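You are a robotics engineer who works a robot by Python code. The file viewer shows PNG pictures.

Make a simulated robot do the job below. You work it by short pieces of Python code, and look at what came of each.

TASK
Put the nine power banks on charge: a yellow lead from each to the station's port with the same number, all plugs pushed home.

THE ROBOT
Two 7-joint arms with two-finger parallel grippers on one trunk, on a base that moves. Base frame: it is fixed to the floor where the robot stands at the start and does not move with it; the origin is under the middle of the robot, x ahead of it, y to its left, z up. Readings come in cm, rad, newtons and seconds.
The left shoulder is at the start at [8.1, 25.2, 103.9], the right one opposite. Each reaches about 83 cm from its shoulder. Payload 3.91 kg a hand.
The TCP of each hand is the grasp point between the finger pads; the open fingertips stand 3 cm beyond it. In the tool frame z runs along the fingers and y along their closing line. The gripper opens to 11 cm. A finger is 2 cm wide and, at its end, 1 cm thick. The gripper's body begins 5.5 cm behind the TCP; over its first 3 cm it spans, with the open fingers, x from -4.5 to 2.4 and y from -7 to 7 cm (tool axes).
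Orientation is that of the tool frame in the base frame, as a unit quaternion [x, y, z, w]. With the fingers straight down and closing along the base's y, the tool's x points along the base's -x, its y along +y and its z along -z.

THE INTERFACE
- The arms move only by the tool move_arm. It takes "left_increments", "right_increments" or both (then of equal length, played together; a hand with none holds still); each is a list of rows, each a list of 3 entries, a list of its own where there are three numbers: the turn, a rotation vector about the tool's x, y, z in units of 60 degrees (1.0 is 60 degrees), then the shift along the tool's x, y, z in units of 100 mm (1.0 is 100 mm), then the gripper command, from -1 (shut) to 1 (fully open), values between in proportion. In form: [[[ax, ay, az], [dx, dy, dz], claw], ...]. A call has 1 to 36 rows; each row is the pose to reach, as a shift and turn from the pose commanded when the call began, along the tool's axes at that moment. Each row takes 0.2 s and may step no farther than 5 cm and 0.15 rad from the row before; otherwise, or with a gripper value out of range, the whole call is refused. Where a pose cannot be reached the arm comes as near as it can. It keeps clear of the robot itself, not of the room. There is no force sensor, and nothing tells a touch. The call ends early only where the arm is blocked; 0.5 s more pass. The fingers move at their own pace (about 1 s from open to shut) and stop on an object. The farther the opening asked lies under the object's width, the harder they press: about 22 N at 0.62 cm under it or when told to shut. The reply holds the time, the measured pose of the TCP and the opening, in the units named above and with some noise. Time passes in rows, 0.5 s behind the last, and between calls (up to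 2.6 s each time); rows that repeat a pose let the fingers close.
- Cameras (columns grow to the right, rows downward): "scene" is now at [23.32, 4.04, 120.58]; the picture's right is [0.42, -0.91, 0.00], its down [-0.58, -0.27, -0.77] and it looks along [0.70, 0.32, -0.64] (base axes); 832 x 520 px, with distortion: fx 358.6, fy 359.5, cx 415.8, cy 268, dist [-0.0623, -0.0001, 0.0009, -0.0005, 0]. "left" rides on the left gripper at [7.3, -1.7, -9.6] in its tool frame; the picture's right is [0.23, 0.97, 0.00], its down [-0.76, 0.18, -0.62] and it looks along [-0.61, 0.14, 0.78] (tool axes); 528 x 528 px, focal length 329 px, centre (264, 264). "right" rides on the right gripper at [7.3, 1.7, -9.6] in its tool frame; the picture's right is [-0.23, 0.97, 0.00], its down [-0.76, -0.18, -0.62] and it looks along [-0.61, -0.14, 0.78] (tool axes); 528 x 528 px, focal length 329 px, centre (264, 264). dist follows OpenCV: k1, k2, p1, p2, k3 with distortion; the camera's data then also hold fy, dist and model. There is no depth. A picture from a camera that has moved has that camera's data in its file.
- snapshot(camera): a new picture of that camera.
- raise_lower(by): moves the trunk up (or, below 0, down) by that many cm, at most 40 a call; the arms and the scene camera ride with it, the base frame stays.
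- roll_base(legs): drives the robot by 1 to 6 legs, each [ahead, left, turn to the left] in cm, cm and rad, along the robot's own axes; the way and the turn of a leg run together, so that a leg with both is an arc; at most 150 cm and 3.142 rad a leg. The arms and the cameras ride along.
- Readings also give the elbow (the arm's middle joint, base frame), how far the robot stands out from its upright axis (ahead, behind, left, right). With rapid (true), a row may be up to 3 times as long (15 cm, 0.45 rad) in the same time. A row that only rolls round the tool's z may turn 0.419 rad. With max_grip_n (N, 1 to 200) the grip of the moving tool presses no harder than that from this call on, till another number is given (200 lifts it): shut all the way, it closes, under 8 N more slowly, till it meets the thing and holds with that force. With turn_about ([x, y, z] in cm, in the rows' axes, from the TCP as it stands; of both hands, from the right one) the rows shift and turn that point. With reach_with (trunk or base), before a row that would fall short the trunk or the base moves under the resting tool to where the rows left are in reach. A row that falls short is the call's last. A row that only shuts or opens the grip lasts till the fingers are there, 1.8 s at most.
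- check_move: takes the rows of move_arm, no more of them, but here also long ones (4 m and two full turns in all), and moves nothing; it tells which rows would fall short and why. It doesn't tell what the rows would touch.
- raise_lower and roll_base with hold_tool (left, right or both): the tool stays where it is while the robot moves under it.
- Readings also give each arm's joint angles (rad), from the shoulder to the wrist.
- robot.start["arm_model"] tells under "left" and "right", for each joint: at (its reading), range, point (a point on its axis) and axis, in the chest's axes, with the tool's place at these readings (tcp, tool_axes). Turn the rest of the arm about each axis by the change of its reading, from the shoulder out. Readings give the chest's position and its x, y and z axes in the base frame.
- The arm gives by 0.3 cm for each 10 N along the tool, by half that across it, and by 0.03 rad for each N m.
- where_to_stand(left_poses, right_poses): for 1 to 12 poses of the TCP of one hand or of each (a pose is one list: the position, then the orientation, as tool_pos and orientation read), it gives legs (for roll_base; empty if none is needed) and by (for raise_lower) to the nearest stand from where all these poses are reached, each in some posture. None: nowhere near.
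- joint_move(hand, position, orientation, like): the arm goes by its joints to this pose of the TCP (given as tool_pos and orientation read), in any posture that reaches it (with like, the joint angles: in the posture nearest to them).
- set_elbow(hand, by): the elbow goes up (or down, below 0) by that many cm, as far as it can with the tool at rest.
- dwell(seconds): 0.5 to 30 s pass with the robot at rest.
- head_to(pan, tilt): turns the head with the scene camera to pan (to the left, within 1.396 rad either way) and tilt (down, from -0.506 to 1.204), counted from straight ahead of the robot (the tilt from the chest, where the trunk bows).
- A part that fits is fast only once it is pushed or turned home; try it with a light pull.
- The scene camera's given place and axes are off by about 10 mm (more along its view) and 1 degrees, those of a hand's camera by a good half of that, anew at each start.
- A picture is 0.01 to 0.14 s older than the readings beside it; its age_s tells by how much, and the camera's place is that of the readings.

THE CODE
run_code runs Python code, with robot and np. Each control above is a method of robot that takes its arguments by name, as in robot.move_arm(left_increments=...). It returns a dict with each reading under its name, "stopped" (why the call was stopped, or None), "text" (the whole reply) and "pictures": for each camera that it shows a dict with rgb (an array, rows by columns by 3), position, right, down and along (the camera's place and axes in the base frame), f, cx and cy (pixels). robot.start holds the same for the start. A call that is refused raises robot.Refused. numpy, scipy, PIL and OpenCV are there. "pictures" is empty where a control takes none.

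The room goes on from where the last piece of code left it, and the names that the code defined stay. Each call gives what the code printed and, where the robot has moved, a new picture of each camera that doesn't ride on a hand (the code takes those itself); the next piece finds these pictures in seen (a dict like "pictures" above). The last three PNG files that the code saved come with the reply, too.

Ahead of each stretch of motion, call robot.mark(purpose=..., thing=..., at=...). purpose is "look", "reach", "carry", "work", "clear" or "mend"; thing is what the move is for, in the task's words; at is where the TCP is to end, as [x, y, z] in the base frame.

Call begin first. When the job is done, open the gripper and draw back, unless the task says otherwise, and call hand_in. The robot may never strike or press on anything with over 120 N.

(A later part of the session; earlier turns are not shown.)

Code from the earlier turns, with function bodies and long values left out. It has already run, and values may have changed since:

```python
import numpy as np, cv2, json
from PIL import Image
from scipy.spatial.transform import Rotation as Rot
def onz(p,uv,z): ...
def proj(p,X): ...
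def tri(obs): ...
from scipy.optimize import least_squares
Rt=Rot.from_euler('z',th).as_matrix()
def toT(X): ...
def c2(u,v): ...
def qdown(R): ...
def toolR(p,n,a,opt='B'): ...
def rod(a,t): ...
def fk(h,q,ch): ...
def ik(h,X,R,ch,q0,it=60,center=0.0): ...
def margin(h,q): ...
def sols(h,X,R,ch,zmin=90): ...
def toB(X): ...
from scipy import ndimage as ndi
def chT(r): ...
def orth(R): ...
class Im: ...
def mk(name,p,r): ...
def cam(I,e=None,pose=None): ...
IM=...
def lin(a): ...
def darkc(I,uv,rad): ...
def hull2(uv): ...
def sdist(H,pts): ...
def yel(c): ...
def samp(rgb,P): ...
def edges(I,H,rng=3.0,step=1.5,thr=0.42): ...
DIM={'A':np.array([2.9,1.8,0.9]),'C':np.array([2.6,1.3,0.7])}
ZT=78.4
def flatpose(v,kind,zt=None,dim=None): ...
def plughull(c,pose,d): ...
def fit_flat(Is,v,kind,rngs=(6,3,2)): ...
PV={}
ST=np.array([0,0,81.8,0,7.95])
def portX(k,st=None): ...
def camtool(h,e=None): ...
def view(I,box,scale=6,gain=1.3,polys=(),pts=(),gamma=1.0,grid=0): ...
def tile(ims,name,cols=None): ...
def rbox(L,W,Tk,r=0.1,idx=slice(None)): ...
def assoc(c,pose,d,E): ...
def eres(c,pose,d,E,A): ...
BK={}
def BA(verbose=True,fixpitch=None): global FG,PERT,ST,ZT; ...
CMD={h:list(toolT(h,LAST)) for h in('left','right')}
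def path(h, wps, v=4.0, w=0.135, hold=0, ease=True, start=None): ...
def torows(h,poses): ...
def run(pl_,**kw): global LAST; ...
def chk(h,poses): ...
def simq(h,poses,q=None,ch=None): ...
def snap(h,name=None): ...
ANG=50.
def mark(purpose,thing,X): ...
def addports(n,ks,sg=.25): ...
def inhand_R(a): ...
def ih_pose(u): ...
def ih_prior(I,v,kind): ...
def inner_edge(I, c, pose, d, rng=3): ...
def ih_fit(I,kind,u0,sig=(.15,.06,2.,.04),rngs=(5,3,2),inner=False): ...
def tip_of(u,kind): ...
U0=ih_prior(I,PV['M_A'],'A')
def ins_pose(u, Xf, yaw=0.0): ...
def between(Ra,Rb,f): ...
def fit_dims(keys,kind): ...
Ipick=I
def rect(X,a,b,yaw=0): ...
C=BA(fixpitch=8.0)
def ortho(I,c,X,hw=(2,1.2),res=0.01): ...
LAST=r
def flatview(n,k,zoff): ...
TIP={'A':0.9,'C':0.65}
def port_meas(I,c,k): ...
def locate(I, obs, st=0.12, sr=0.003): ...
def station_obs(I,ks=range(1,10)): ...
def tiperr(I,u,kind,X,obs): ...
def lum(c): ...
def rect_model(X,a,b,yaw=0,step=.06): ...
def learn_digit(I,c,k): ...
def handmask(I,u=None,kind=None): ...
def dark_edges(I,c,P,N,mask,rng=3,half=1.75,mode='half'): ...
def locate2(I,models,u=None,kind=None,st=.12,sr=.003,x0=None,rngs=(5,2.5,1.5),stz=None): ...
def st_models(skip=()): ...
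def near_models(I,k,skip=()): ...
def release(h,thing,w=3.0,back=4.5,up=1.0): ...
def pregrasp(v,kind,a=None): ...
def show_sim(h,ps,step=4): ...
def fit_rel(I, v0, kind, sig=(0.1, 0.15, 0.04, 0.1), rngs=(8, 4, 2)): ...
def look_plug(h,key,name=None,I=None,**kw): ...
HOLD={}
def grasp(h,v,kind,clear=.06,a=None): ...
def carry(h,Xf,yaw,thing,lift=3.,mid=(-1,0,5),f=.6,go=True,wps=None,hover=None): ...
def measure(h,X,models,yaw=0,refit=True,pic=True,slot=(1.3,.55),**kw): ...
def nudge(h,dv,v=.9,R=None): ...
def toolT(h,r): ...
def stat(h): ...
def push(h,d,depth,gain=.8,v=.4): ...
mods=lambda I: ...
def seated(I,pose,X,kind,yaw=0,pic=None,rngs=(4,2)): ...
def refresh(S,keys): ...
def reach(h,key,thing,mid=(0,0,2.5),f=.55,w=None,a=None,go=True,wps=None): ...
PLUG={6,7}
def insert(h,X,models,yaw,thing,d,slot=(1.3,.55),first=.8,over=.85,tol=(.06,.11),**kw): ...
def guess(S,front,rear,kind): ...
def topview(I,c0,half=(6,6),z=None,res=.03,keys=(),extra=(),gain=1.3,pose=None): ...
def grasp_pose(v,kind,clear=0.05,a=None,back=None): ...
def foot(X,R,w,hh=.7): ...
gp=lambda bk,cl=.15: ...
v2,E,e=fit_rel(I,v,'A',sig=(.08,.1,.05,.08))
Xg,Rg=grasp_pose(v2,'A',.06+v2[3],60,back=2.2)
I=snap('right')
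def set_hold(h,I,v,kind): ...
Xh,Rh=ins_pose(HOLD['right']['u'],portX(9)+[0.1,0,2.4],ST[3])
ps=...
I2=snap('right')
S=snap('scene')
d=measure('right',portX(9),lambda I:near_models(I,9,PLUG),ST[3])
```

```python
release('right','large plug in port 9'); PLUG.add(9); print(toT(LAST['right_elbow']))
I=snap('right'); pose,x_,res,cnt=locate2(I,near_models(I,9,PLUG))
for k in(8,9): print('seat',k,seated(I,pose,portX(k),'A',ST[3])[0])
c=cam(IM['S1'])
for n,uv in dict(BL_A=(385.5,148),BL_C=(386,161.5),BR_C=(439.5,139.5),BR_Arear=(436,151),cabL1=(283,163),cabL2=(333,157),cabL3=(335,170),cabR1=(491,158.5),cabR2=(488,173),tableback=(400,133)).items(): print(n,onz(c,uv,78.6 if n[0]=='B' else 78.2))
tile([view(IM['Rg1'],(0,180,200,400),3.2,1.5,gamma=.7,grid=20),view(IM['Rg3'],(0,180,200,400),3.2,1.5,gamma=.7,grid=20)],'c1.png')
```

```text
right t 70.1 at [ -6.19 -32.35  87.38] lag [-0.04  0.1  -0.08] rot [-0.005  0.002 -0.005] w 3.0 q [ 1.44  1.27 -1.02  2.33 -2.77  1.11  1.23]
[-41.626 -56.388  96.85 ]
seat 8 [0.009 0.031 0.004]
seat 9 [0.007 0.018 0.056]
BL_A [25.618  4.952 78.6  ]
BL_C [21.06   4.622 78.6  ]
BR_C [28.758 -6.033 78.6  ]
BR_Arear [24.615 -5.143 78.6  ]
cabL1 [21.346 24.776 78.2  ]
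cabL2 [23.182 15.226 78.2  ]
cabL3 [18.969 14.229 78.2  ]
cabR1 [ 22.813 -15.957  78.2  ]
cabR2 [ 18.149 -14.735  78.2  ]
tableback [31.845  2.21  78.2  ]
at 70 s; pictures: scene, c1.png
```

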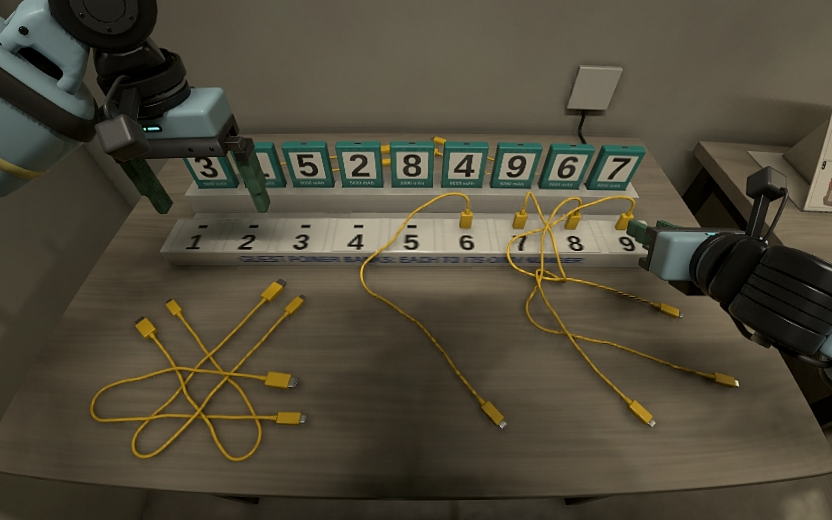

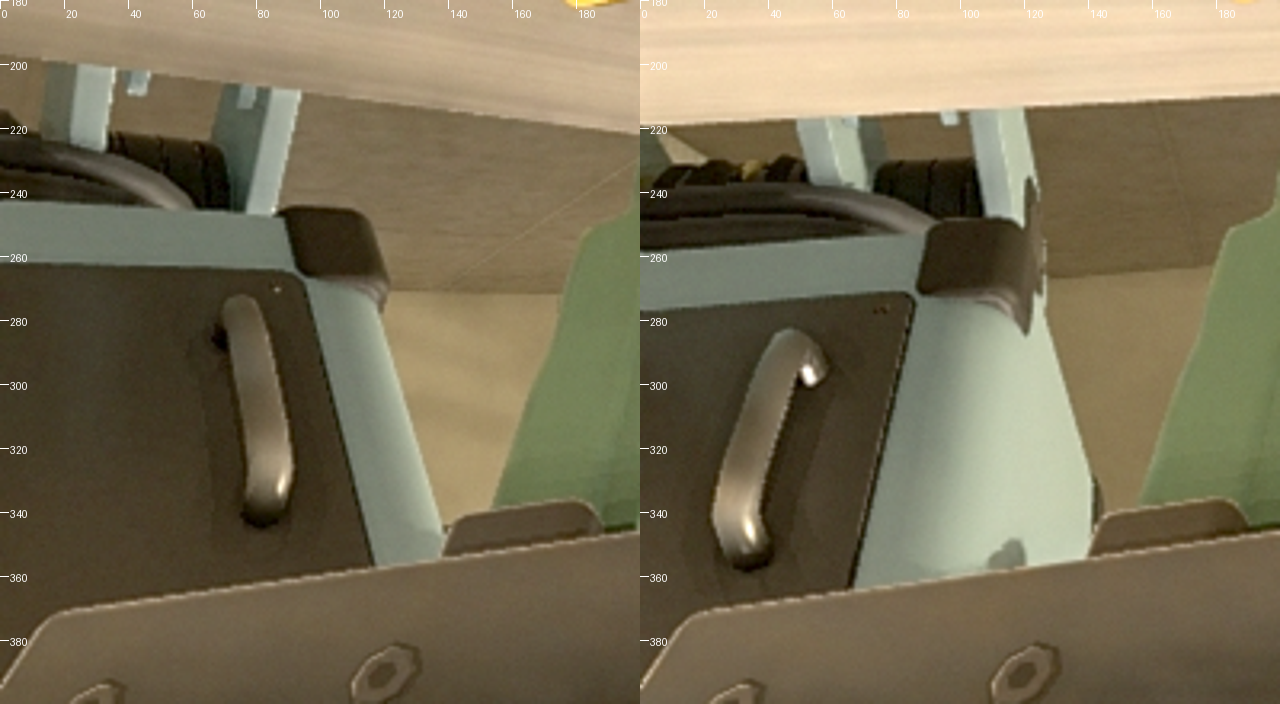

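```python
c1,c3=cam(IM['Rg1']),cam(IM['Rg3'])
for a,b in(((95,265),(86,271)),((87,270),(76,276.5)),((87,245),(91,250)),((75,273),(48,283)),((82,343),(34,356)),((84,216),(113,222)),((77,213),(97,219))): print(tri([(c1,a),(c3,b)]))
c0=C['S0']; c1=cam(IM['S1'])
print('socket',tri([(c0,(474.5,121)),(c1,(580.5,65.5))]),tri([(c0,(472,153.5)),(c1,(566.5,108.5))]))
print('table back',[onz(c0,uv,78.1) for uv in[(538,176),(428,180)]],[onz(c1,uv,78.1) for uv in[(400,133.5),(300,133.5),(640,137.5)]])
def Bpose(X,R): return toB(X).tolist()+Rot.from_matrix(Rt@R).as_quat().tolist()
PV['BL_C']=np.array([21.2,3.3,-1.45]);PV['BL_A']=np.array([25.8,3.4,-1.4]);PV['BR_A']=np.array([25.3,-2.6,1.3]);PV['BR_C']=np.array([29.2,-4.9,1.2])
for a in(50,60):
    r=robot.where_to_stand(left_poses=[Bpose(*grasp_pose(PV[k],k[-1],a=a)) for k in('BL_A','BL_C')]); print(a,'L',r['text'])
    r=robot.where_to_stand(right_poses=[Bpose(*grasp_pose(PV[k],k[-1],a=a)) for k in('BR_A','BR_C')]); print(a,'R',r['text'])
tile([view(IM['S1'],(380,120,680,150),5,1.8,gamma=.8,grid=20)],'c1.png')
```

```text
(array([-59.623, -13.453,  75.395]), [array([0. , 1.2]), array([-0.2, -1.2])])
(array([-59.158, -12.338,  76.191]), [array([0. , 0.9]), array([-0.1, -0.9])])
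(array([-62.903, -13.252,  71.498]), [array([-0. ,  0.9]), array([-0.1, -0.9])])
(array([-55.746, -10.267,  77.438]), [array([0. , 1.2]), array([-0.2, -1.2])])
(array([-52.485, -10.18 ,  86.044]), [array([0.1, 1.4]), array([-0.1, -1.4])])
(array([-71.036, -14.702,  63.937]), [array([-0.,  2.]), array([-0.3, -1.9])])
(array([-67.663, -12.979,  64.719]), [array([-0. ,  1.1]), array([-0.2, -1. ])])
socket (array([ 29.551, -30.688,  93.674]), [array([ 0.2, -0. ]), array([-0.3, -0. ])]) (array([ 29.76 , -30.889,  85.299]), [array([-0.2, -0. ]), array([0.2, 0. ])])
table back [array([ 27.178, -50.415,  78.1  ]), array([ 31.878, -19.884,  78.1  ])] [array([31.815,  2.212, 78.1  ]), array([32.045, 23.664, 78.1  ]), array([ 32.027, -50.541,  78.1  ])]
50 L legs: [[22.5, 0.0, 0.0], [0.0, 0.0, -0.262]]
by: 10.0
50 R legs: [[22.5, 0.0, 0.0], [0.0, 0.0, 0.262]]
by: 10.0
60 L legs: [[22.5, -7.5, 0.0], [0.0, 0.0, -0.262]]
by: 10.0
60 R legs: [[22.5, 7.5, 0.0], [0.0, 0.0, 0.262]]
by: 10.0
at 70 s; pictures: scene, c1.png
```

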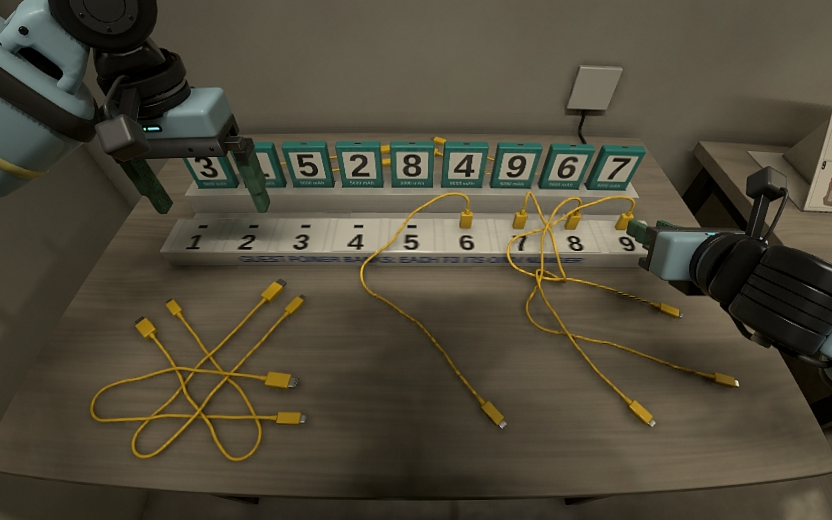

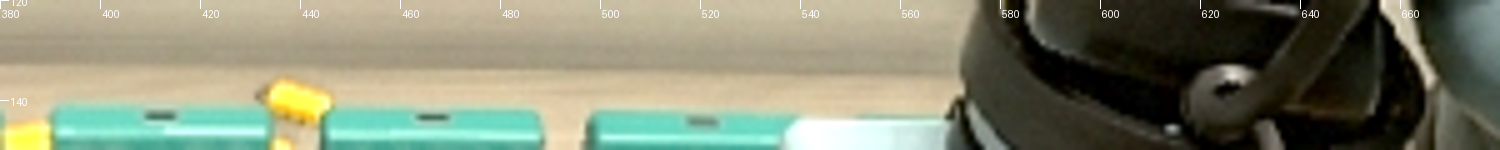

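```python
def bank_px(S,s_):
    uv=proj(cam(S),[9.05,-.55-(s_-5)*8,90.25]); g=S.rgb[...,1].astype(float); u,v=int(uv[0]),int(uv[1])
    w=ndi.uniform_filter(g,(2,6))[v-2:v+3,u-4:u+5]; j=np.unravel_index(w.argmin(),w.shape); u+=j[1]-4; v+=j[0]-2
    w=g[v-2:v+3,u-7:u+7]; a=np.clip(np.percentile(w,65)-w-8,0,None); yy,xx=np.mgrid[v-2:v+3,u-7:u+7]
    return np.array([(a*xx).sum(),(a*yy).sum()])/a.sum()+.5
for n in('S1','S3','S4'):
    S=IM[n]; e=np.mean([onz(cam(S),darkc(S,proj(cam(S),portX(k))-.5,7)[0],ST[2])-portX(k) for k in(1,2,3,4)],0)
    print(n,e,[ (onz(cam(S),bank_px(S,s_),90.25)[:2]-[0,-(s_-5)*8]).round(2).tolist() for s_ in range(3,8 if n=='S1' else 10)])
o=ortho(IM['Rh1'],C['Rh1'],BK['b5'],(1.2,1.1),.005); g=lum(o)
def wid(p):
    c=len(p)//2; lo=p[c-10:c+10].min(); hi=min(p[:c].max(),p[c:].max()); m=np.where(p[c:]>(lo+hi)/2)[0][0]; n=np.where(p[:c][::-1]>(lo+hi)/2)[0][0]; return (m+n)*.005,(m-n)*.0025,(p[c:].argmax()+c-p[:c].argmax())*.005
print(wid(g[220]),wid(g[:,240]))
Image.fromarray(np.clip(o*1.3,0,255).astype(np.uint8)).save('c1.png')
```

```text
S1 [0.005 0.017 0.   ] [[9.11, -0.53], [8.99, -0.5], [9.03, -0.48], [9.05, -0.45], [9.0, -0.43]]
S3 [-0.007  0.007  0.   ] [[9.1, -0.54], [8.98, -0.5], [9.01, -0.47], [9.03, -0.44], [8.98, -0.42], [8.92, -0.44], [8.9, -0.39]]
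S4 [0.004 0.019 0.   ] [[9.11, -0.55], [8.99, -0.51], [9.02, -0.47], [9.04, -0.45], [8.99, -0.43], [8.93, -0.45], [8.9, -0.4]]
(np.float64(0.93), np.float64(0.01), np.float64(1.0150000000000001)) (np.float64(0.31), np.float64(0.055), np.float64(0.445))
at 70 s; pictures: c1.png
```

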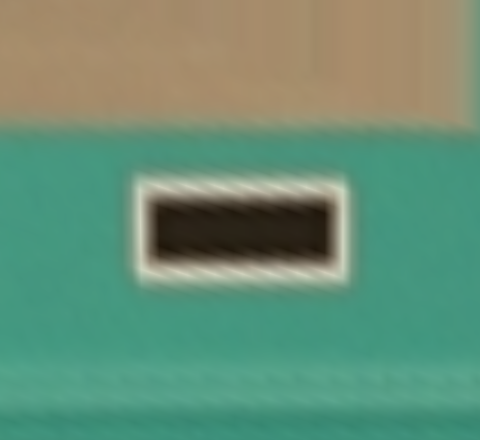

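```python
BANK={3:1,1:2,5:3,2:4,8:5,4:6,9:7,6:8,7:9}
BP={s_:np.array([8.75-.035*(s_-5),-.48-(s_-5)*8,90.4]) for s_ in range(1,10)}
S=snap('scene'); refresh(S,['M_C'])
ps=reach('right','M_C','',go=False,mid=(0,0,3))
```

```text
M_C [-26.577 -10.386  -2.469] -> [-26.567 -10.389  -2.459] 0.25 41
rows 16 max err 0.0 min margin 0.17 max dq 0.16 end q [ 2.38  0.18 -1.96  1.75 -0.92  1.7   0.75] el [-19. -29. 110.] wr [-14.  -0.  99.] | every row is in reach
at 70 s; pictures: scene
```

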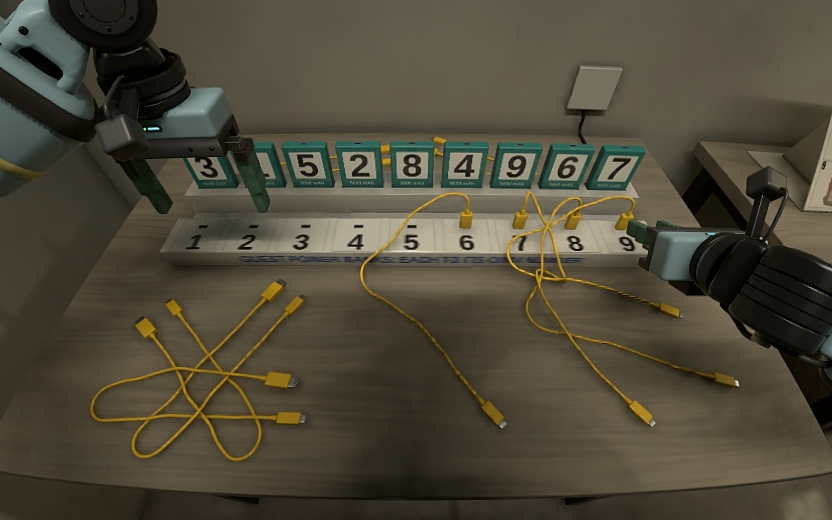

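```python
reach('right','M_C','small plug of lead 6',mid=(-1.5,0,3.5))
I,v=look_plug('right','M_C')
```

```text
rows 16 max err 0.0 min margin 0.14 max dq 0.17 end q [ 2.38  0.18 -1.96  1.75 -0.92  1.7   0.75] el [-19. -29. 110.] wr [-14.  -0.  99.] | every row is in reach
right t 73.6 at [-23.54  -7.85  84.55] lag [0.05 0.12 0.06] rot [ 0.001 -0.002 -0.005] w 2.91 q [ 2.24  0.22 -1.82  1.74 -1.01  1.82  0.83]
M_C prior [-26.567 -10.389  -2.459] hand [-26.513 -10.331  -2.454   0.006] med 0.3 110
at 74 s; pictures: scene, c1.png
```

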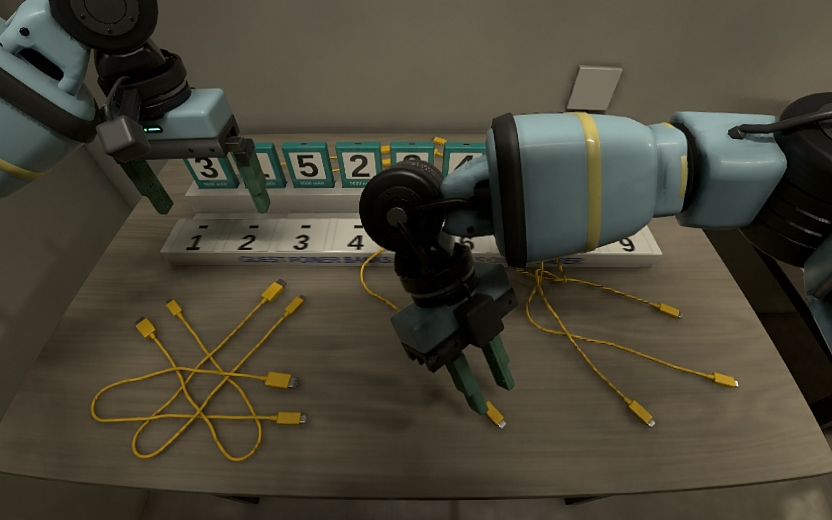

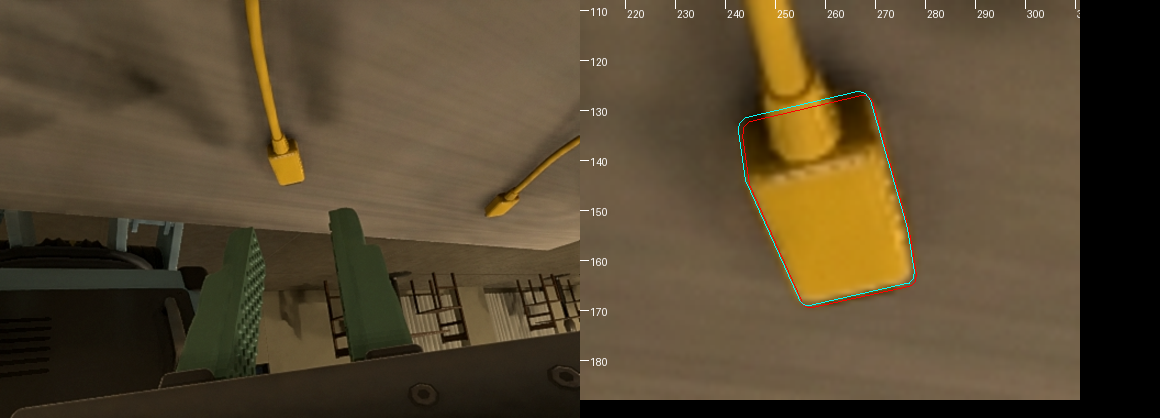

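```python
grasp('right',v,'C'); assert 1.1<LAST['right_width']<1.35
CS=(.93,.33); BYAW=-.004; BPLUG=set()
def bank_models(I,s_,own=True,sn=1.0):
    c=cam(I); out=[]
    for j in range(1,10):
        if j in BPLUG or abs(j-s_)>1 or (j==s_ and not own): continue
        out.append(rect_model(BP[j],*CS,BYAW,.04)+(.2 if j==s_ else sn,'peak'))
    return out
carry('right',BP[8],BYAW,'small plug of lead 6 to power bank 6',wps=lambda X0,R0_,Xh,Rh:[(X0+[0,0,3],R0_,None),(np.array([-22,-20,93.]),between(R0_,Rh,.3),None),(np.array([-14,-29,100.]),between(R0_,Rh,.65),None),(Xh+[-4,-.8,3],between(R0_,Rh,.95),None)])
d=measure('right',BP[8],lambda I:bank_models(I,8),BYAW,slot=CS,st=.25,rngs=(7,2.5,1.5))
```

```text
right t 75.3 at [-24.1   -8.34  81.08] lag [0.07 0.11 0.02] rot [ 0.001 -0.001  0.001] w 1.22 q [ 2.26  0.21 -1.92  1.76 -1.03  1.72  0.79]
in hand [ 3.135 -2.635 50.083  0.   ] lateral 0.0
rows 18 max err 0.0 min margin 0.24 max dq 0.13 end q [ 2.21  0.85 -1.51  1.84 -2.28  1.2   1.11] el [-28. -48. 105.] wr [ -8. -24. 108.] | every row is in reach
right t 79.4 at [  5.96 -24.34  95.65] lag [-0.14  0.13 -0.03] rot [ 0.001 -0.005 -0.002] w 1.19 q [ 2.32  0.84 -1.67  1.84 -2.26  1.14  1.18]
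u [ 3.128 -2.684 49.911  0.002] change [-0.007 -0.05  -0.172  0.002] med 0.33 51
corr [-0.328  0.008  0.19   0.     0.    -0.001] med 0.24 [48, 12, 48] 
  TIP-PORT [-0.301  0.128  1.68 ] axis [ 0.008  0.001 -1.   ] yaw -0.003
at 80 s; pictures: scene, c1.png
```

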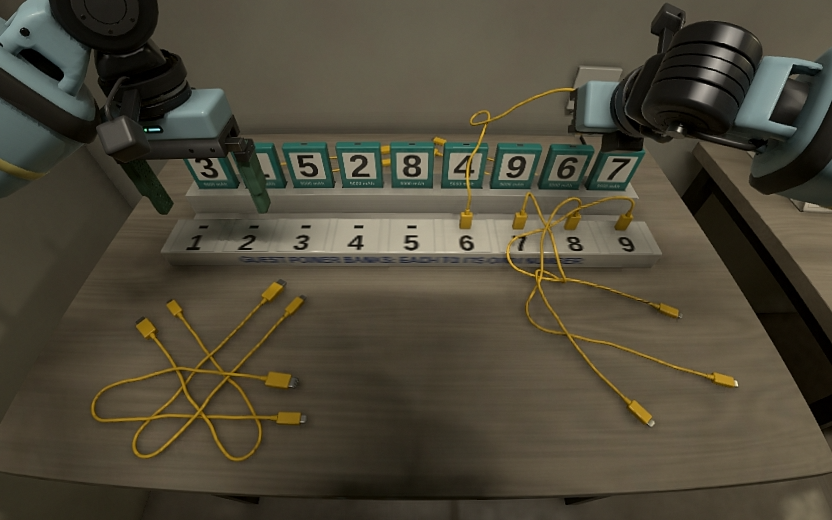

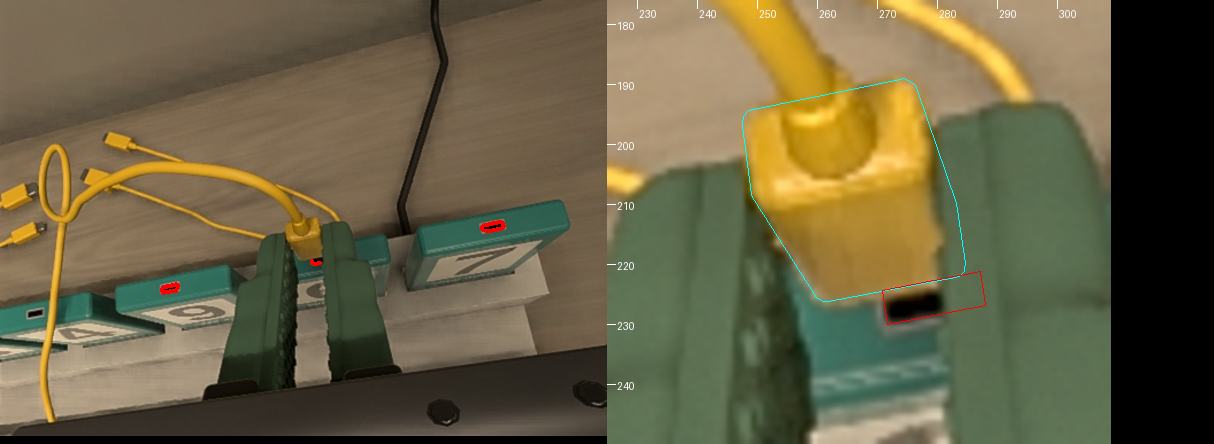

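```python
for s_ in BP: BP[s_]=BP[s_]+[.28,0,-.15]
d=measure('right',BP[8],lambda I:bank_models(I,8),BYAW,slot=CS,st=.15,rngs=(4,2.5,1.5),pic=False)
I=HOLD['right']['Il']; IM['Rb1']=I; pose=HOLD['right']['pose']; c=cam(I,pose=pose); mask=handmask(I,HOLD['right']['u'],'C')
for j in(6,7,8,9):
    P,q,n=dark_edges(I,c,*rect_model(BP[j],*CS,BYAW,.04),mask,3,mode='peak')
    s=least_squares(lambda x:((proj(c,P+[x[0],x[1],0])-q)*n).sum(1),np.zeros(2)); print(j,len(P),s.x,np.abs(s.fun).mean())
tile([topview(I,(23,-10),(22,10),res=.04,z=ZT+.5,pose=pose,keys=['BL_A','BL_C','BR_A','BR_C']),view(I,(240,180,300,245),9,1.3,gamma=.8,grid=10)],'c1.png')
```

```text
u [ 3.115 -2.679 49.862 -0.003] change [-0.013  0.005 -0.05  -0.004] med 0.34 51
corr [-0.074  0.037  0.052  0.     0.    -0.   ] med 0.22 [48, 10, 48] 
  TIP-PORT [-0.332  0.163  1.705] axis [ 0.009  0.001 -1.   ] yaw -0.003
6 28 [-0.015 -0.041] 0.18885058744836614
7 48 [-0.008 -0.031] 0.28966891197860795
8 10 [ 0. -0.] 0.09564061559684287
9 48 [0.002 0.047] 0.17015607840164773
at 80 s; pictures: none, as the robot has not moved
```

View /workdir/runs/start0/c1.png

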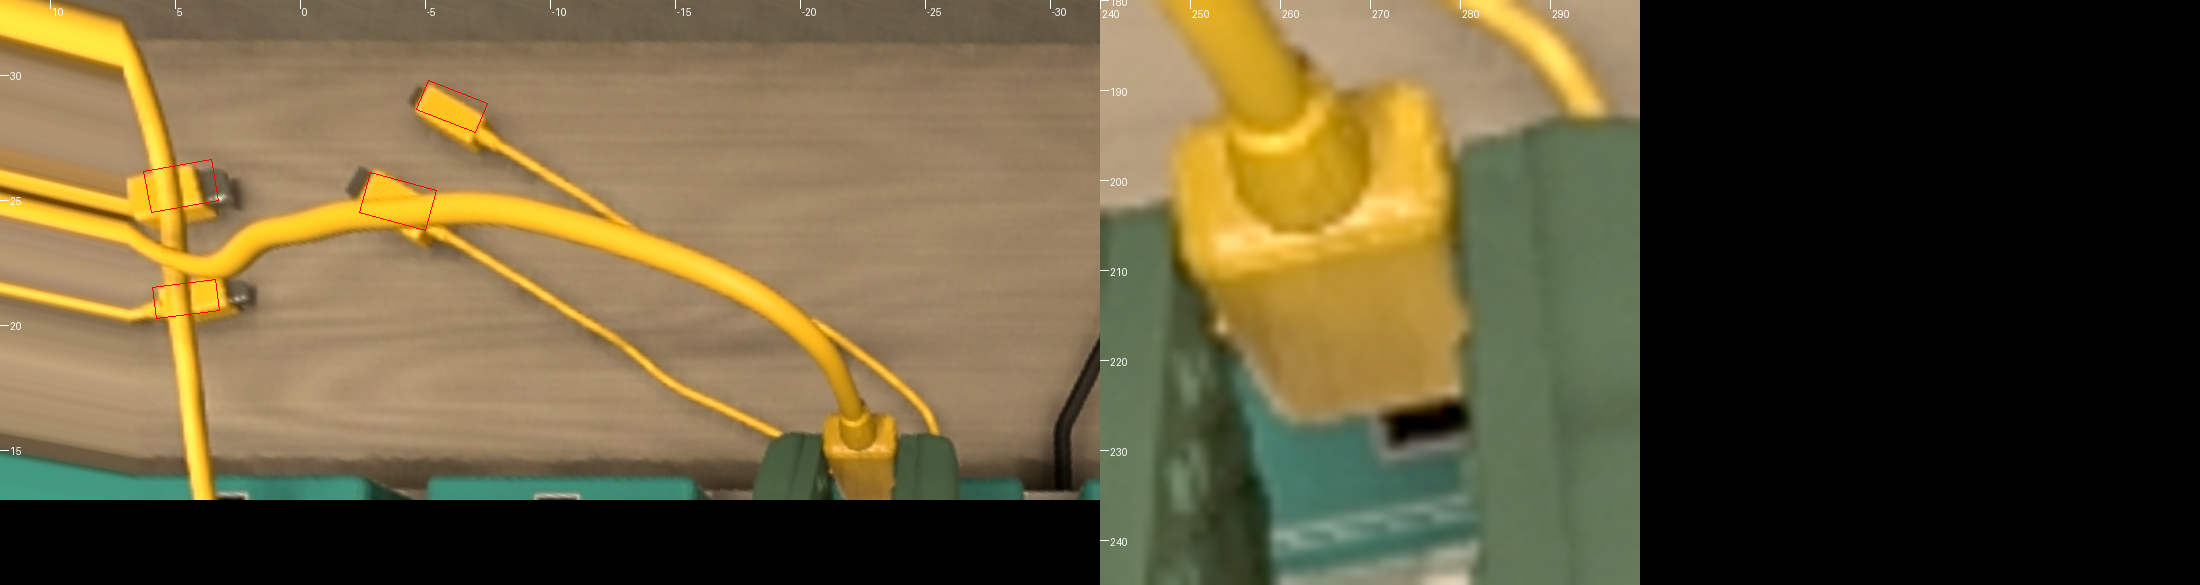

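```python
bm=lambda s_:(lambda I:bank_models(I,s_,sn=.35))
d=measure('right',BP[8],bm(8),BYAW,slot=CS,rngs=(4,2.5,1.5),pic=False)
nudge('right',-(d-[0,.03,0])*[1,.8,1]+[0,0,.22])
d=measure('right',BP[8],bm(8),BYAW,slot=CS,rngs=(4,2.5,1.5))
```

```text
u [ 3.105 -2.677 49.822 -0.001] change [-0.01   0.003 -0.039  0.002] med 0.36 50
corr [-0.098  0.025  0.127 -0.     0.    -0.001] med 0.18 [48, 11, 48] 
  TIP-PORT [-0.358  0.147  1.791] axis [ 0.009  0.001 -1.   ] yaw -0.003
right t 81.3 at [  6.37 -24.52  94.06] lag [-0.1   0.05 -0.05] rot [ 0.002 -0.003 -0.002] w 1.19 q [ 2.31  0.84 -1.7   1.83 -2.28  1.1   1.21]
u [ 3.103 -2.823 46.322  0.004] change [-0.002 -0.147 -3.5    0.004] med 0.4 54
corr [-0.182 -0.024  0.15   0.     0.    -0.001] med 0.12 [48, 2, 48] 
  TIP-PORT [ 0.141 -0.074  0.225] axis [ 0.069  0.002 -0.998] yaw -0.003
at 81 s; pictures: scene, c1.png
```

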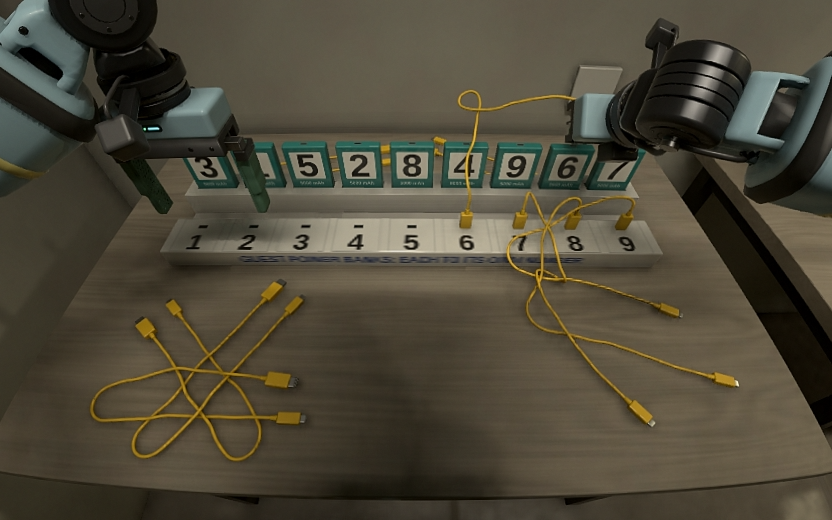

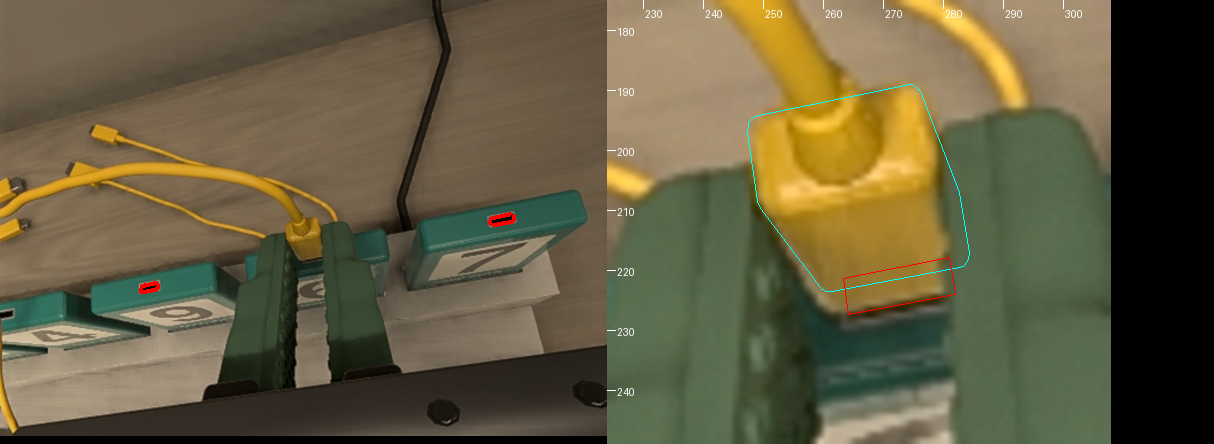

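```python
def edges_l(I,H,rng=2.5,step=1.0):
    E=np.roll(H,-1,0)-H; l=np.linalg.norm(E,axis=1); cs=np.r_[0,np.cumsum(l)]; s=np.arange(0,cs[-1],step); i=np.searchsorted(cs,s,side='right')-1
    P=H[i]+E[i]*((s-cs[i])/l[i])[:,None]; N=np.c_[E[i,1],-E[i,0]]/l[i,None]; T_=np.c_[-N[:,1],N[:,0]]
    t=np.arange(-rng-3,rng+3.01,.25); Q=P[:,None]+N[:,None]*t[None,:,None]; Cc=(samp(I.rgb,Q)*2+samp(I.rgb,Q+T_[:,None])+samp(I.rgb,Q-T_[:,None]))/4; g=lum(Cc); Y=yel(Cc); ch=Cc[...,0]-Cc[...,2]; out=[]
    for j in range(len(P)):
        if Y[j,:6].mean()<.45 or Y[j,-5:].mean()>.40: continue
        dg=g[j,4:]-g[j,:-4]; tm=t[2:-2]; ok=np.abs(tm)<=rng; k=np.argmax(np.abs(dg)*ok*np.exp(-(tm/(1.5*rng))**2))
        if abs(dg[k])>13:
            sg=np.sign(dg[k]); a,b=max(k-4,0),min(k+5,len(dg)); w=np.clip(dg[a:b]*sg-.4*abs(dg[k]),0,None); out.append(P[j]+N[j]*(w@tm[a:b]/w.sum()))
        else:
            dc=ch[j,:-8]-ch[j,8:]; tc=t[4:-4]; k=np.argmax(dc*(np.abs(tc)<=rng))
            if dc[k]>20: a,b=max(k-6,0),min(k+7,len(dc)); w=np.clip(dc[a:b]-.5*dc[k],0,None); out.append(P[j]+N[j]*(w@tc[a:b]/w.sum()))
    return np.array(out).reshape(-1,2)
def ih_fit(I,kind,u0,sig=(.06,.1,1.2,.03),rngs=(3,2,1.5),inner=False):
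    c=camtool(I.cam); d=DIM[kind]; u=np.array(u0,float); w=I.w
    for rg in rngs:
        pose=ih_pose(u); E=edges_l(I,plughull(c,pose,d),rg,1.0)
        if len(E)<8: return np.array(u0,float),E,9.
        A=assoc(c,pose,d,E); X=rbox(*d,idx=A[0])*(1-A[2])+rbox(*d,idx=A[1])*A[2]; Xt=pose[0]+X@pose[1].T; ok=np.ones(len(E),bool)
        for s in np.linspace(0.01,.5,50):
            Y=Xt+s*(c['position']-Xt); ok&=~((np.abs(Y[:,0])<1.05)&(Y[:,2]<3.05)&(np.abs(Y[:,1])>w/2-.08)&(Y[:,1]*c['position'][1]>0))
        E=E[ok];A=[a[ok] for a in A]; sc=0.3*np.sqrt(max(len(E),8)/8)
        f=lambda x: np.r_[eres(c,ih_pose(x),d,E,A)/sc,(x-u0)/sig]
        s=least_squares(f,u,loss='soft_l1',f_scale=.4,x_scale=[1,1,20,1]); u=s.x
    return u,E,np.median(np.abs(s.fun[:-4]))*sc
u0=np.array([3.135,-2.635,50.083,0]); ims=[]
for J in(HOLD['right']['I'],IM['Rb1'],HOLD['right']['Il']):
    u,E,e=ih_fit(J,'C',u0); print(u,e,tip_of(u,'C')@inhand_R(50)); ims.append(view(J,(240,182,295,235),10,1.3,gamma=.8,polys=[(plughull(camtool('right'),ih_pose(u),DIM['C']),'cyan')],pts=[(E,'blue')]))
tile(ims,'c1.png')
for J,u_ in((Ipick,U0),(IM['Rh1'],U0)): u,E,e=ih_fit(J,'A',u_); print('A',u,e,tip_of(u,'A')@inhand_R(50))
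```

```text
[ 3.125 -2.638 50.379 -0.007] 0.14449293712456399 [ 3.775 -0.007 -2.633]
[ 3.172 -2.632 51.111 -0.   ] 0.31943305175841696 [ 3.822 -0.    -2.619]
[ 3.182 -2.645 51.183  0.001] 0.24551167277343605 [ 3.831  0.001 -2.631]
A [ 3.102 -2.565 51.902 -0.003] 0.13522490433586115 [ 4.002 -0.003 -2.535]
A [ 3.161 -2.589 51.551  0.006] 0.1894731807640887 [ 4.061  0.006 -2.565]
at 81 s; pictures: c1.png
```

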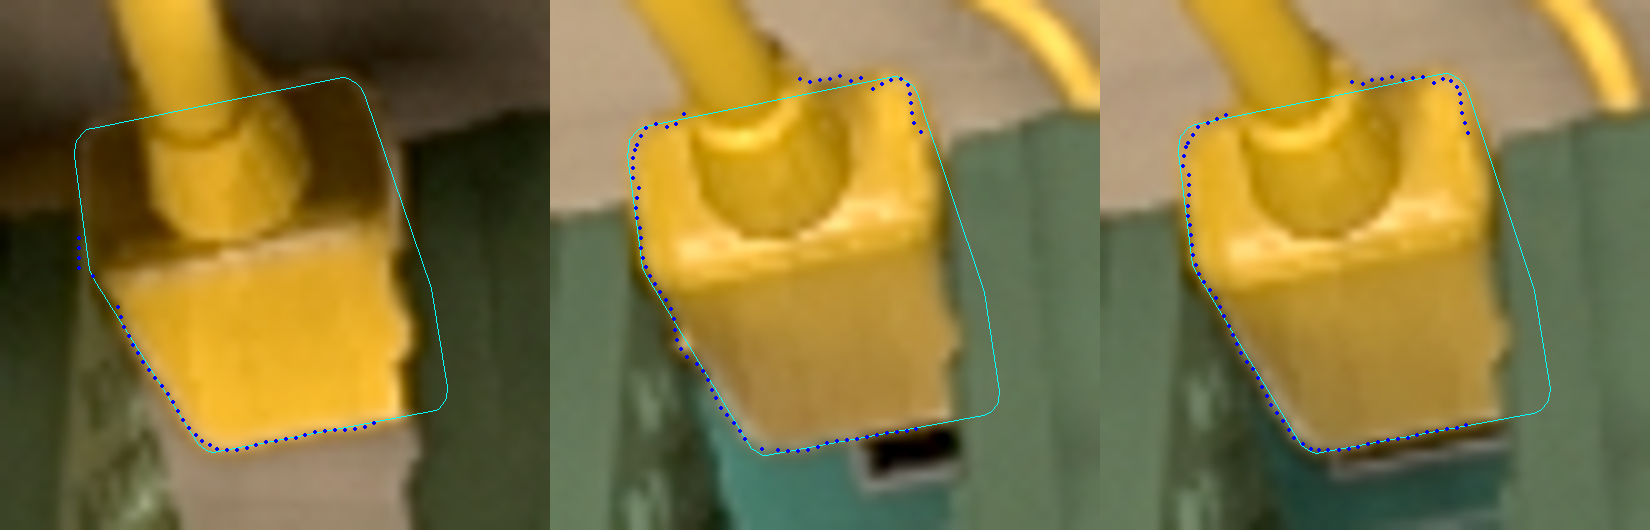

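```python
def measure(h,X,models,yaw=0,refit=True,pic=True,slot=(1.3,.55),**kw):
    I=snap(h); H=HOLD[h]; kind=H['kind']; H.setdefault('u0',H['u'].copy()); msg=''
    if refit:
        u,E,e=ih_fit(I,kind,H['u0'],sig=(.06,.12,.7,.03)); msg='du %s e%.2f n%d'%((u-H['u0']).round(2),e,len(E))
        if refit==True: H['u']=u
    u=H['u']; pose,x_,res,cnt=locate2(I,models(I),u,kind,**kw); d=pose[0]+pose[1]@tip_of(u,kind)-X; Rp=pose[1]@ih_pose(u)[1]
    print('  TIP-PORT',d.round(3),'axis',Rp[:2,0].round(3),'yaw',round(np.arctan2(-Rp[1,2],-Rp[0,2])-yaw,3),'|',msg,'| corr',x_[:3].round(2),round(res[1],2) if res else None,cnt)
    H['d']=d;H['pose']=pose;H['x']=x_;H['Il']=I
    if pic:
        Hh=plughull(camtool(h),ih_pose(u),DIM[kind]); c=Hh.mean(0); pp=[(res[0],'red')] if res else []
        tile([view(I,(0,0,528,380),1.0,1.0,pts=pp),view(I,(c[0]-40,c[1]-30,c[0]+40,c[1]+42),5.2,1.25,gamma=.85,polys=[(Hh,'cyan'),(proj(cam(I,pose=pose),rect(X,*slot,yaw)),'red')])],'c1.png')
    return d
def stat(h):
    T,R=toolT(h,LAST)
    print(h[0].upper(),'t',LAST['time_s'],T.round(2),'lag',(T-CMD[h][0]).round(2),'w',LAST[h+'_width'],'q',np.round(LAST[h+'_joint angles'],1),'elz',round(LAST[h+'_elbow'][2]))
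HOLD['right']['u']=u0.copy(); HOLD['right']['u0']=u0.copy()
d=measure('right',BP[8],bm(8),BYAW,slot=CS)
```

```text
TIP-PORT [-0.096 -0.071  0.16 ] axis [-0.015  0.002] yaw -0.003 | du [ 0.03 -0.01  1.03  0.  ] e0.22 n75 | corr [-0.18 -0.02  0.15] 0.12 [48, 0, 48]
at 81 s; pictures: c1.png
```

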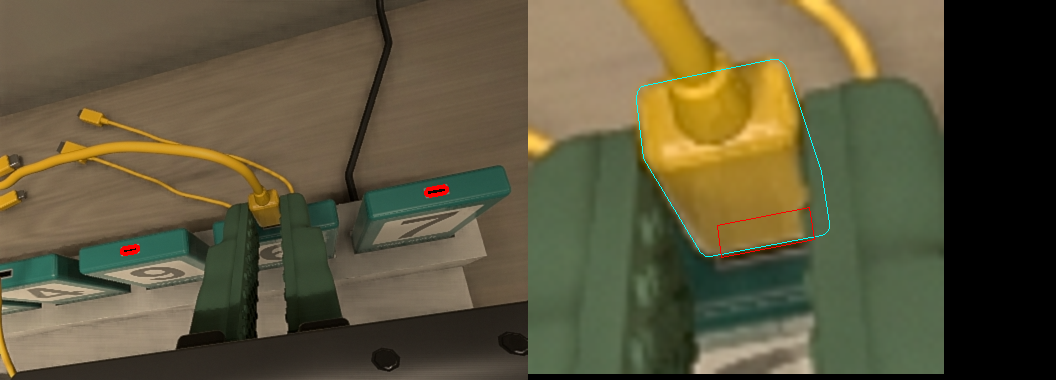

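```python
XB={'right':-.02,'left':-.02}; YB={'right':.025,'left':0.}
def insert(h,X,models,yaw,thing,d,slot=(1.3,.55),first=.8,over=.85,tol=(.06,.1),**kw):
    H=HOLD[h]; kind=H['kind']; L=TIP[kind]; b=np.array([XB[h],YB[h],0])
    if d[2]>.4:
        nudge(h,-(d-b)*[1,.85,1]+[0,0,.22]); d=measure(h,X,models,yaw,slot=slot,**kw)
    for _ in range(2):
        e=d-b
        if abs(e[0])<=tol[0] and abs(e[1])<=tol[1]: break
        nudge(h,[-.8*e[0],-.65*e[1],0]); d=measure(h,X,models,yaw,slot=slot,**kw)
    e=d-b
    if abs(e[0])>tol[0] or abs(e[1])>tol[1]: print('NOT ALIGNED'); return False
    mark('work',thing,ins_pose(H['u'],X,yaw)[0])
    push(h,e,first,gain=.7); d=measure(h,X,models,yaw,refit='show',slot=slot,**kw)
    if d[2]>-.17: print('NOT ENTERED'); return False
    nudge(h,[0,0,-(L+over-first)],v=.45); d=measure(h,X,models,yaw,refit='show',slot=slot,**kw); lag=H['pose'][0][2]-CMD[h][0][2]; print('lag',round(lag,2))
    if d[2]>-L+.16 or lag<over-.2: print('CHECK DEPTH'); return False
    nudge(h,[0,0,lag+.1],v=.6); d2=measure(h,X,models,yaw,refit='show',slot=slot,**kw)
    ok=d2[2]<d[2]+.05; print('HOME' if ok else 'CAME BACK',d[2].round(3),d2[2].round(3)); return ok
ok=insert('right',BP[8],bm(8),BYAW,'small plug of lead 6 into power bank 6',d,slot=CS,first=.7,over=.8,tol=(.05,.07))
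```

```text
R t 82.0 [  6.54 -24.53  94.17] lag [ 0.01 -0.03  0.06] w 1.19 q [ 2.3  0.8 -1.7  1.8 -2.3  1.1  1.2] elz 107
  TIP-PORT [-0.017  0.008  0.155] axis [-0.013  0.   ] yaw 0.0 | du [ 0.04 -0.01  0.87  0.  ] e0.28 n74 | corr [-0.27  0.07  0.05] 1.19 [48, 4, 48]
R t 82.9 [  6.52 -24.46  93.68] lag [-0.01  0.03  0.42] w 1.19 q [ 2.3  0.8 -1.7  1.8 -2.3  1.1  1.2] elz 107
  TIP-PORT [ 0.096  0.05  -0.168] axis [-0.002  0.002] yaw -0.003 | du [0.05 0.   1.09 0.  ] e0.29 n74 | corr [-0.19  0.04  0.19] 0.12 [48, 0, 48]
NOT ENTERED
at 83 s; pictures: scene, c1.png
```

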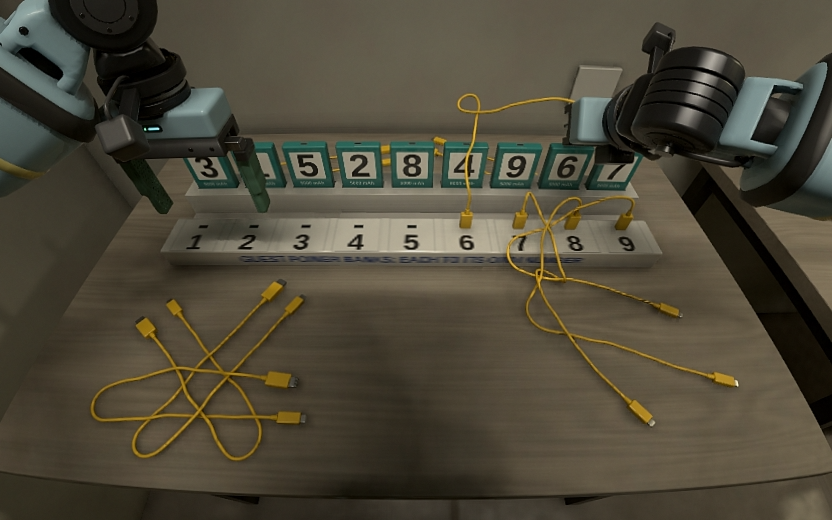

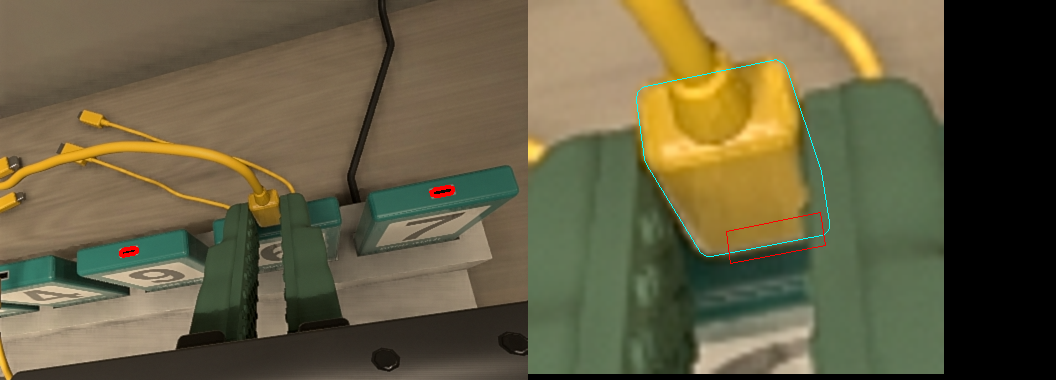

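```python
H=HOLD['right']; pose1,_,_,_=locate2(IM['Rb1'],bm(8)(IM['Rb1']),H['u'],'C')
ims=[topview(J,BP[8][:2],(4,1.8),z=90.25,res=.0125,pose=p_,extra=[rect(BP[8],*CS),rect(BP[8],6.2,1.4)],gain=1.6) for J,p_ in((IM['Rb1'],pose1),(H['Il'],H['pose']))]
tile(ims,'c1.png',1)
```

```text
at 83 s; pictures: c1.png
```

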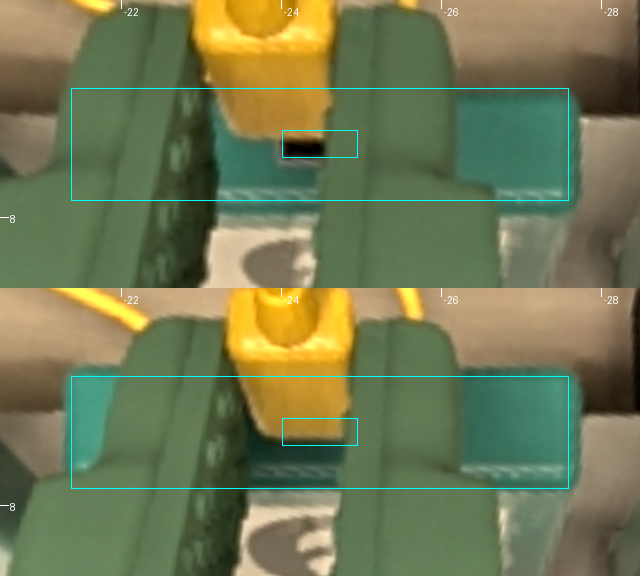

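```python
bmn=lambda s_:(lambda I:bank_models(I,s_,own=False,sn=.35))
nudge('right',[-.04,0,-.45],v=.3); d=measure('right',BP[8],bmn(8),BYAW,slot=CS,refit='show')
```

```text
R t 84.0 [  6.38 -24.43  93.3 ] lag [-0.1   0.06  0.5 ] w 1.19 q [ 2.3  0.8 -1.7  1.8 -2.3  1.1  1.2] elz 107
  TIP-PORT [ 0.03   0.021 -0.596] axis [-0.     0.001] yaw -0.004 | du [ 0.04 -0.01  0.89  0.  ] e0.29 n75 | corr [-0.12 -0.01  0.13] 0.1 [48, 48]
at 84 s; pictures: scene, c1.png
```

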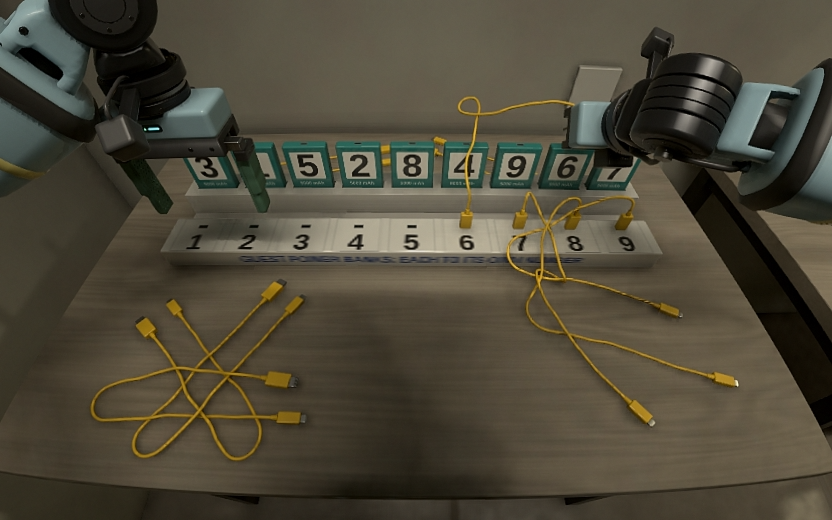

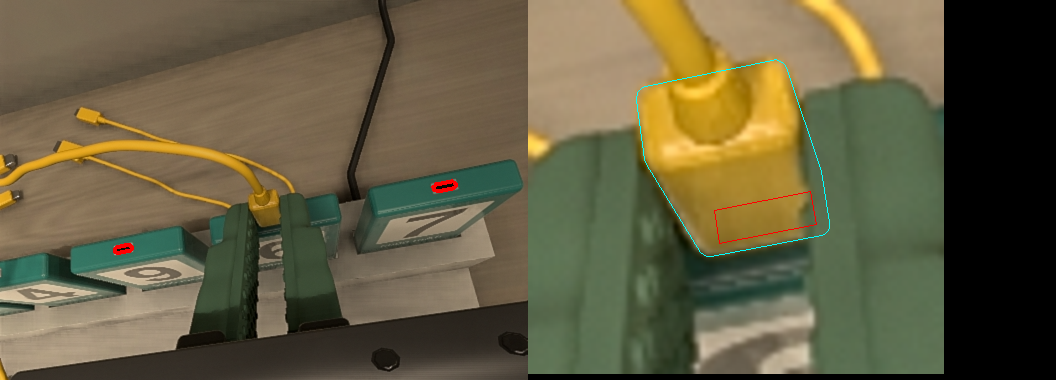

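```python
nudge('right',[0,0,-.35],v=.35); d=measure('right',BP[8],bmn(8),BYAW,slot=CS,refit='show',pic=False); lag=H['pose'][0][2]-CMD['right'][0][2]; print(lag)
if lag>.78:
    nudge('right',[0,0,lag],v=.6); d=measure('right',BP[8],bmn(8),BYAW,slot=CS,refit='show'); print(H['pose'][0][2]-CMD['right'][0][2])
```

```text
R t 84.5 [  6.35 -24.42  93.31] lag [-0.13  0.07  0.86] w 1.19 q [ 2.3  0.8 -1.7  1.8 -2.3  1.1  1.2] elz 107
  TIP-PORT [ 0.021  0.029 -0.597] axis [0.007 0.   ] yaw -0.004 | du [ 0.04 -0.01  1.18  0.  ] e0.21 n75 | corr [-0.12 -0.01  0.1 ] 0.1 [48, 48]
0.9573785556780052
R t 85.8 [  6.43 -24.4   93.36] lag [-0.05  0.09 -0.06] w 1.19 q [ 2.3  0.8 -1.7  1.8 -2.3  1.1  1.2] elz 107
  TIP-PORT [-0.041  0.092 -0.594] axis [-0.014  0.   ] yaw -0.004 | du [ 0.05 -0.01  0.62  0.  ] e0.28 n74 | corr [-0.19  0.03  0.12] 0.1 [48, 48]
0.0594143117646837
at 86 s; pictures: scene, c1.png
```

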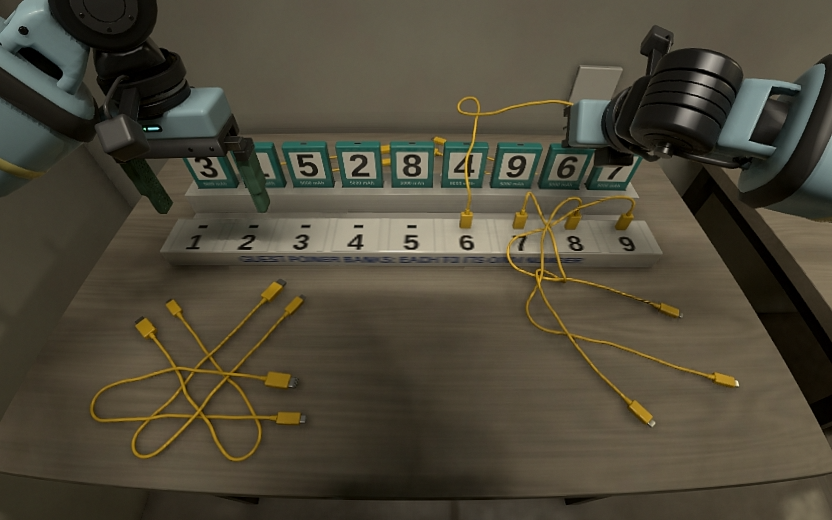

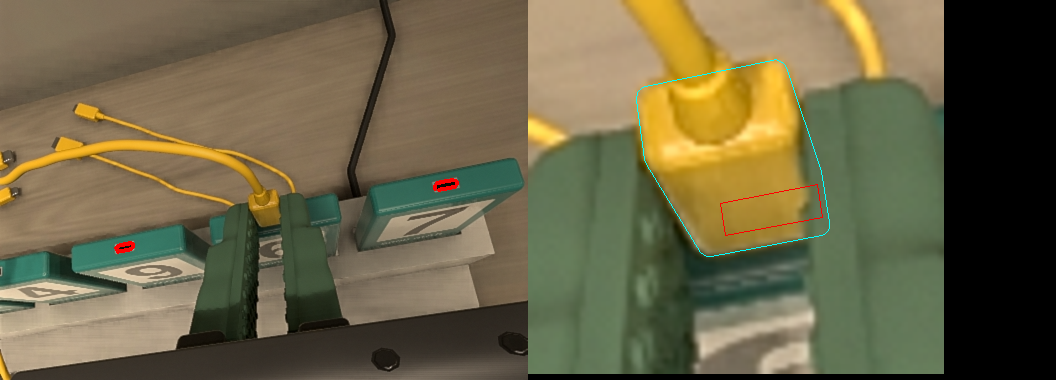

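```python
def release(h,thing,w=3.0,back=4.5,up=1.0,more=None,dz=None):
    X,R=CMD[h]; Xe=X-back*R[:,2]+[0,0,up]; wp=[(X-2.2*R[:,2]+[0,0,.2],R,w),(Xe,R,w)]+(more or []); mark('clear',thing,wp[-1][0])
    if dz is None: dz=float(np.clip(HOLD[h]['pose'][0][2]-X[2],-.12,.1))
    return run({h:[(X+[0,0,dz],R,w)]+path(h,wp,v=2.8,start=(X,R,w))})
release('right','small plug in power bank 6',w=2.8,back=7,up=.5); BPLUG.add(8)
I=snap('right'); pose,x_,res,cnt=locate2(I,bank_models(I,8,own=False,sn=.35)); print(x_,cnt)
x_,im=seated(I,pose,BP[8],'C',BYAW); print(x_)
S=snap('scene'); refresh(S,['La_A','La_C','Lb_A','Lb_C','Lc_A','Lc_C'])
tile([view(I,(0,0,528,380),1.3,1.1),im],'c1.png')
tile([topview(IM['S1'],(-20,26),(17,14),res=.03,z=ZT+.2,gain=1.5)],'c2.png')
```

```text
R t 87.6 [  0.97 -24.36  98.38] lag [-0.14  0.11 -0.02] w 2.77 q [ 2.4  0.9 -1.7  2.  -2.2  1.2  1.2] elz 109
[-0.152  0.029  0.051  0.     0.     0.   ] [48, 48]
[ 0.002  0.058 -0.022]
La_A [-14.242  36.079   0.891] -> [-14.229  36.095   0.882] 0.42 38
La_C [-11.043  33.326   0.835] -> [-10.98   33.342   0.807] 0.35 31
Lb_A [-7.968 18.445 -0.521] -> [-7.923 18.438 -0.525] 0.36 39
Lb_C [-10.286  14.87   -0.571] -> [-10.3    14.888  -0.552] 0.3 35
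Lc_A [-21.999  14.069  -1.695] -> [-21.989  14.095  -1.688] 0.36 46
Lc_C [-26.226  12.001  -1.586] -> [-26.216  12.025  -1.575] 0.32 40
at 88 s; pictures: scene, c1.png, c2.png
```

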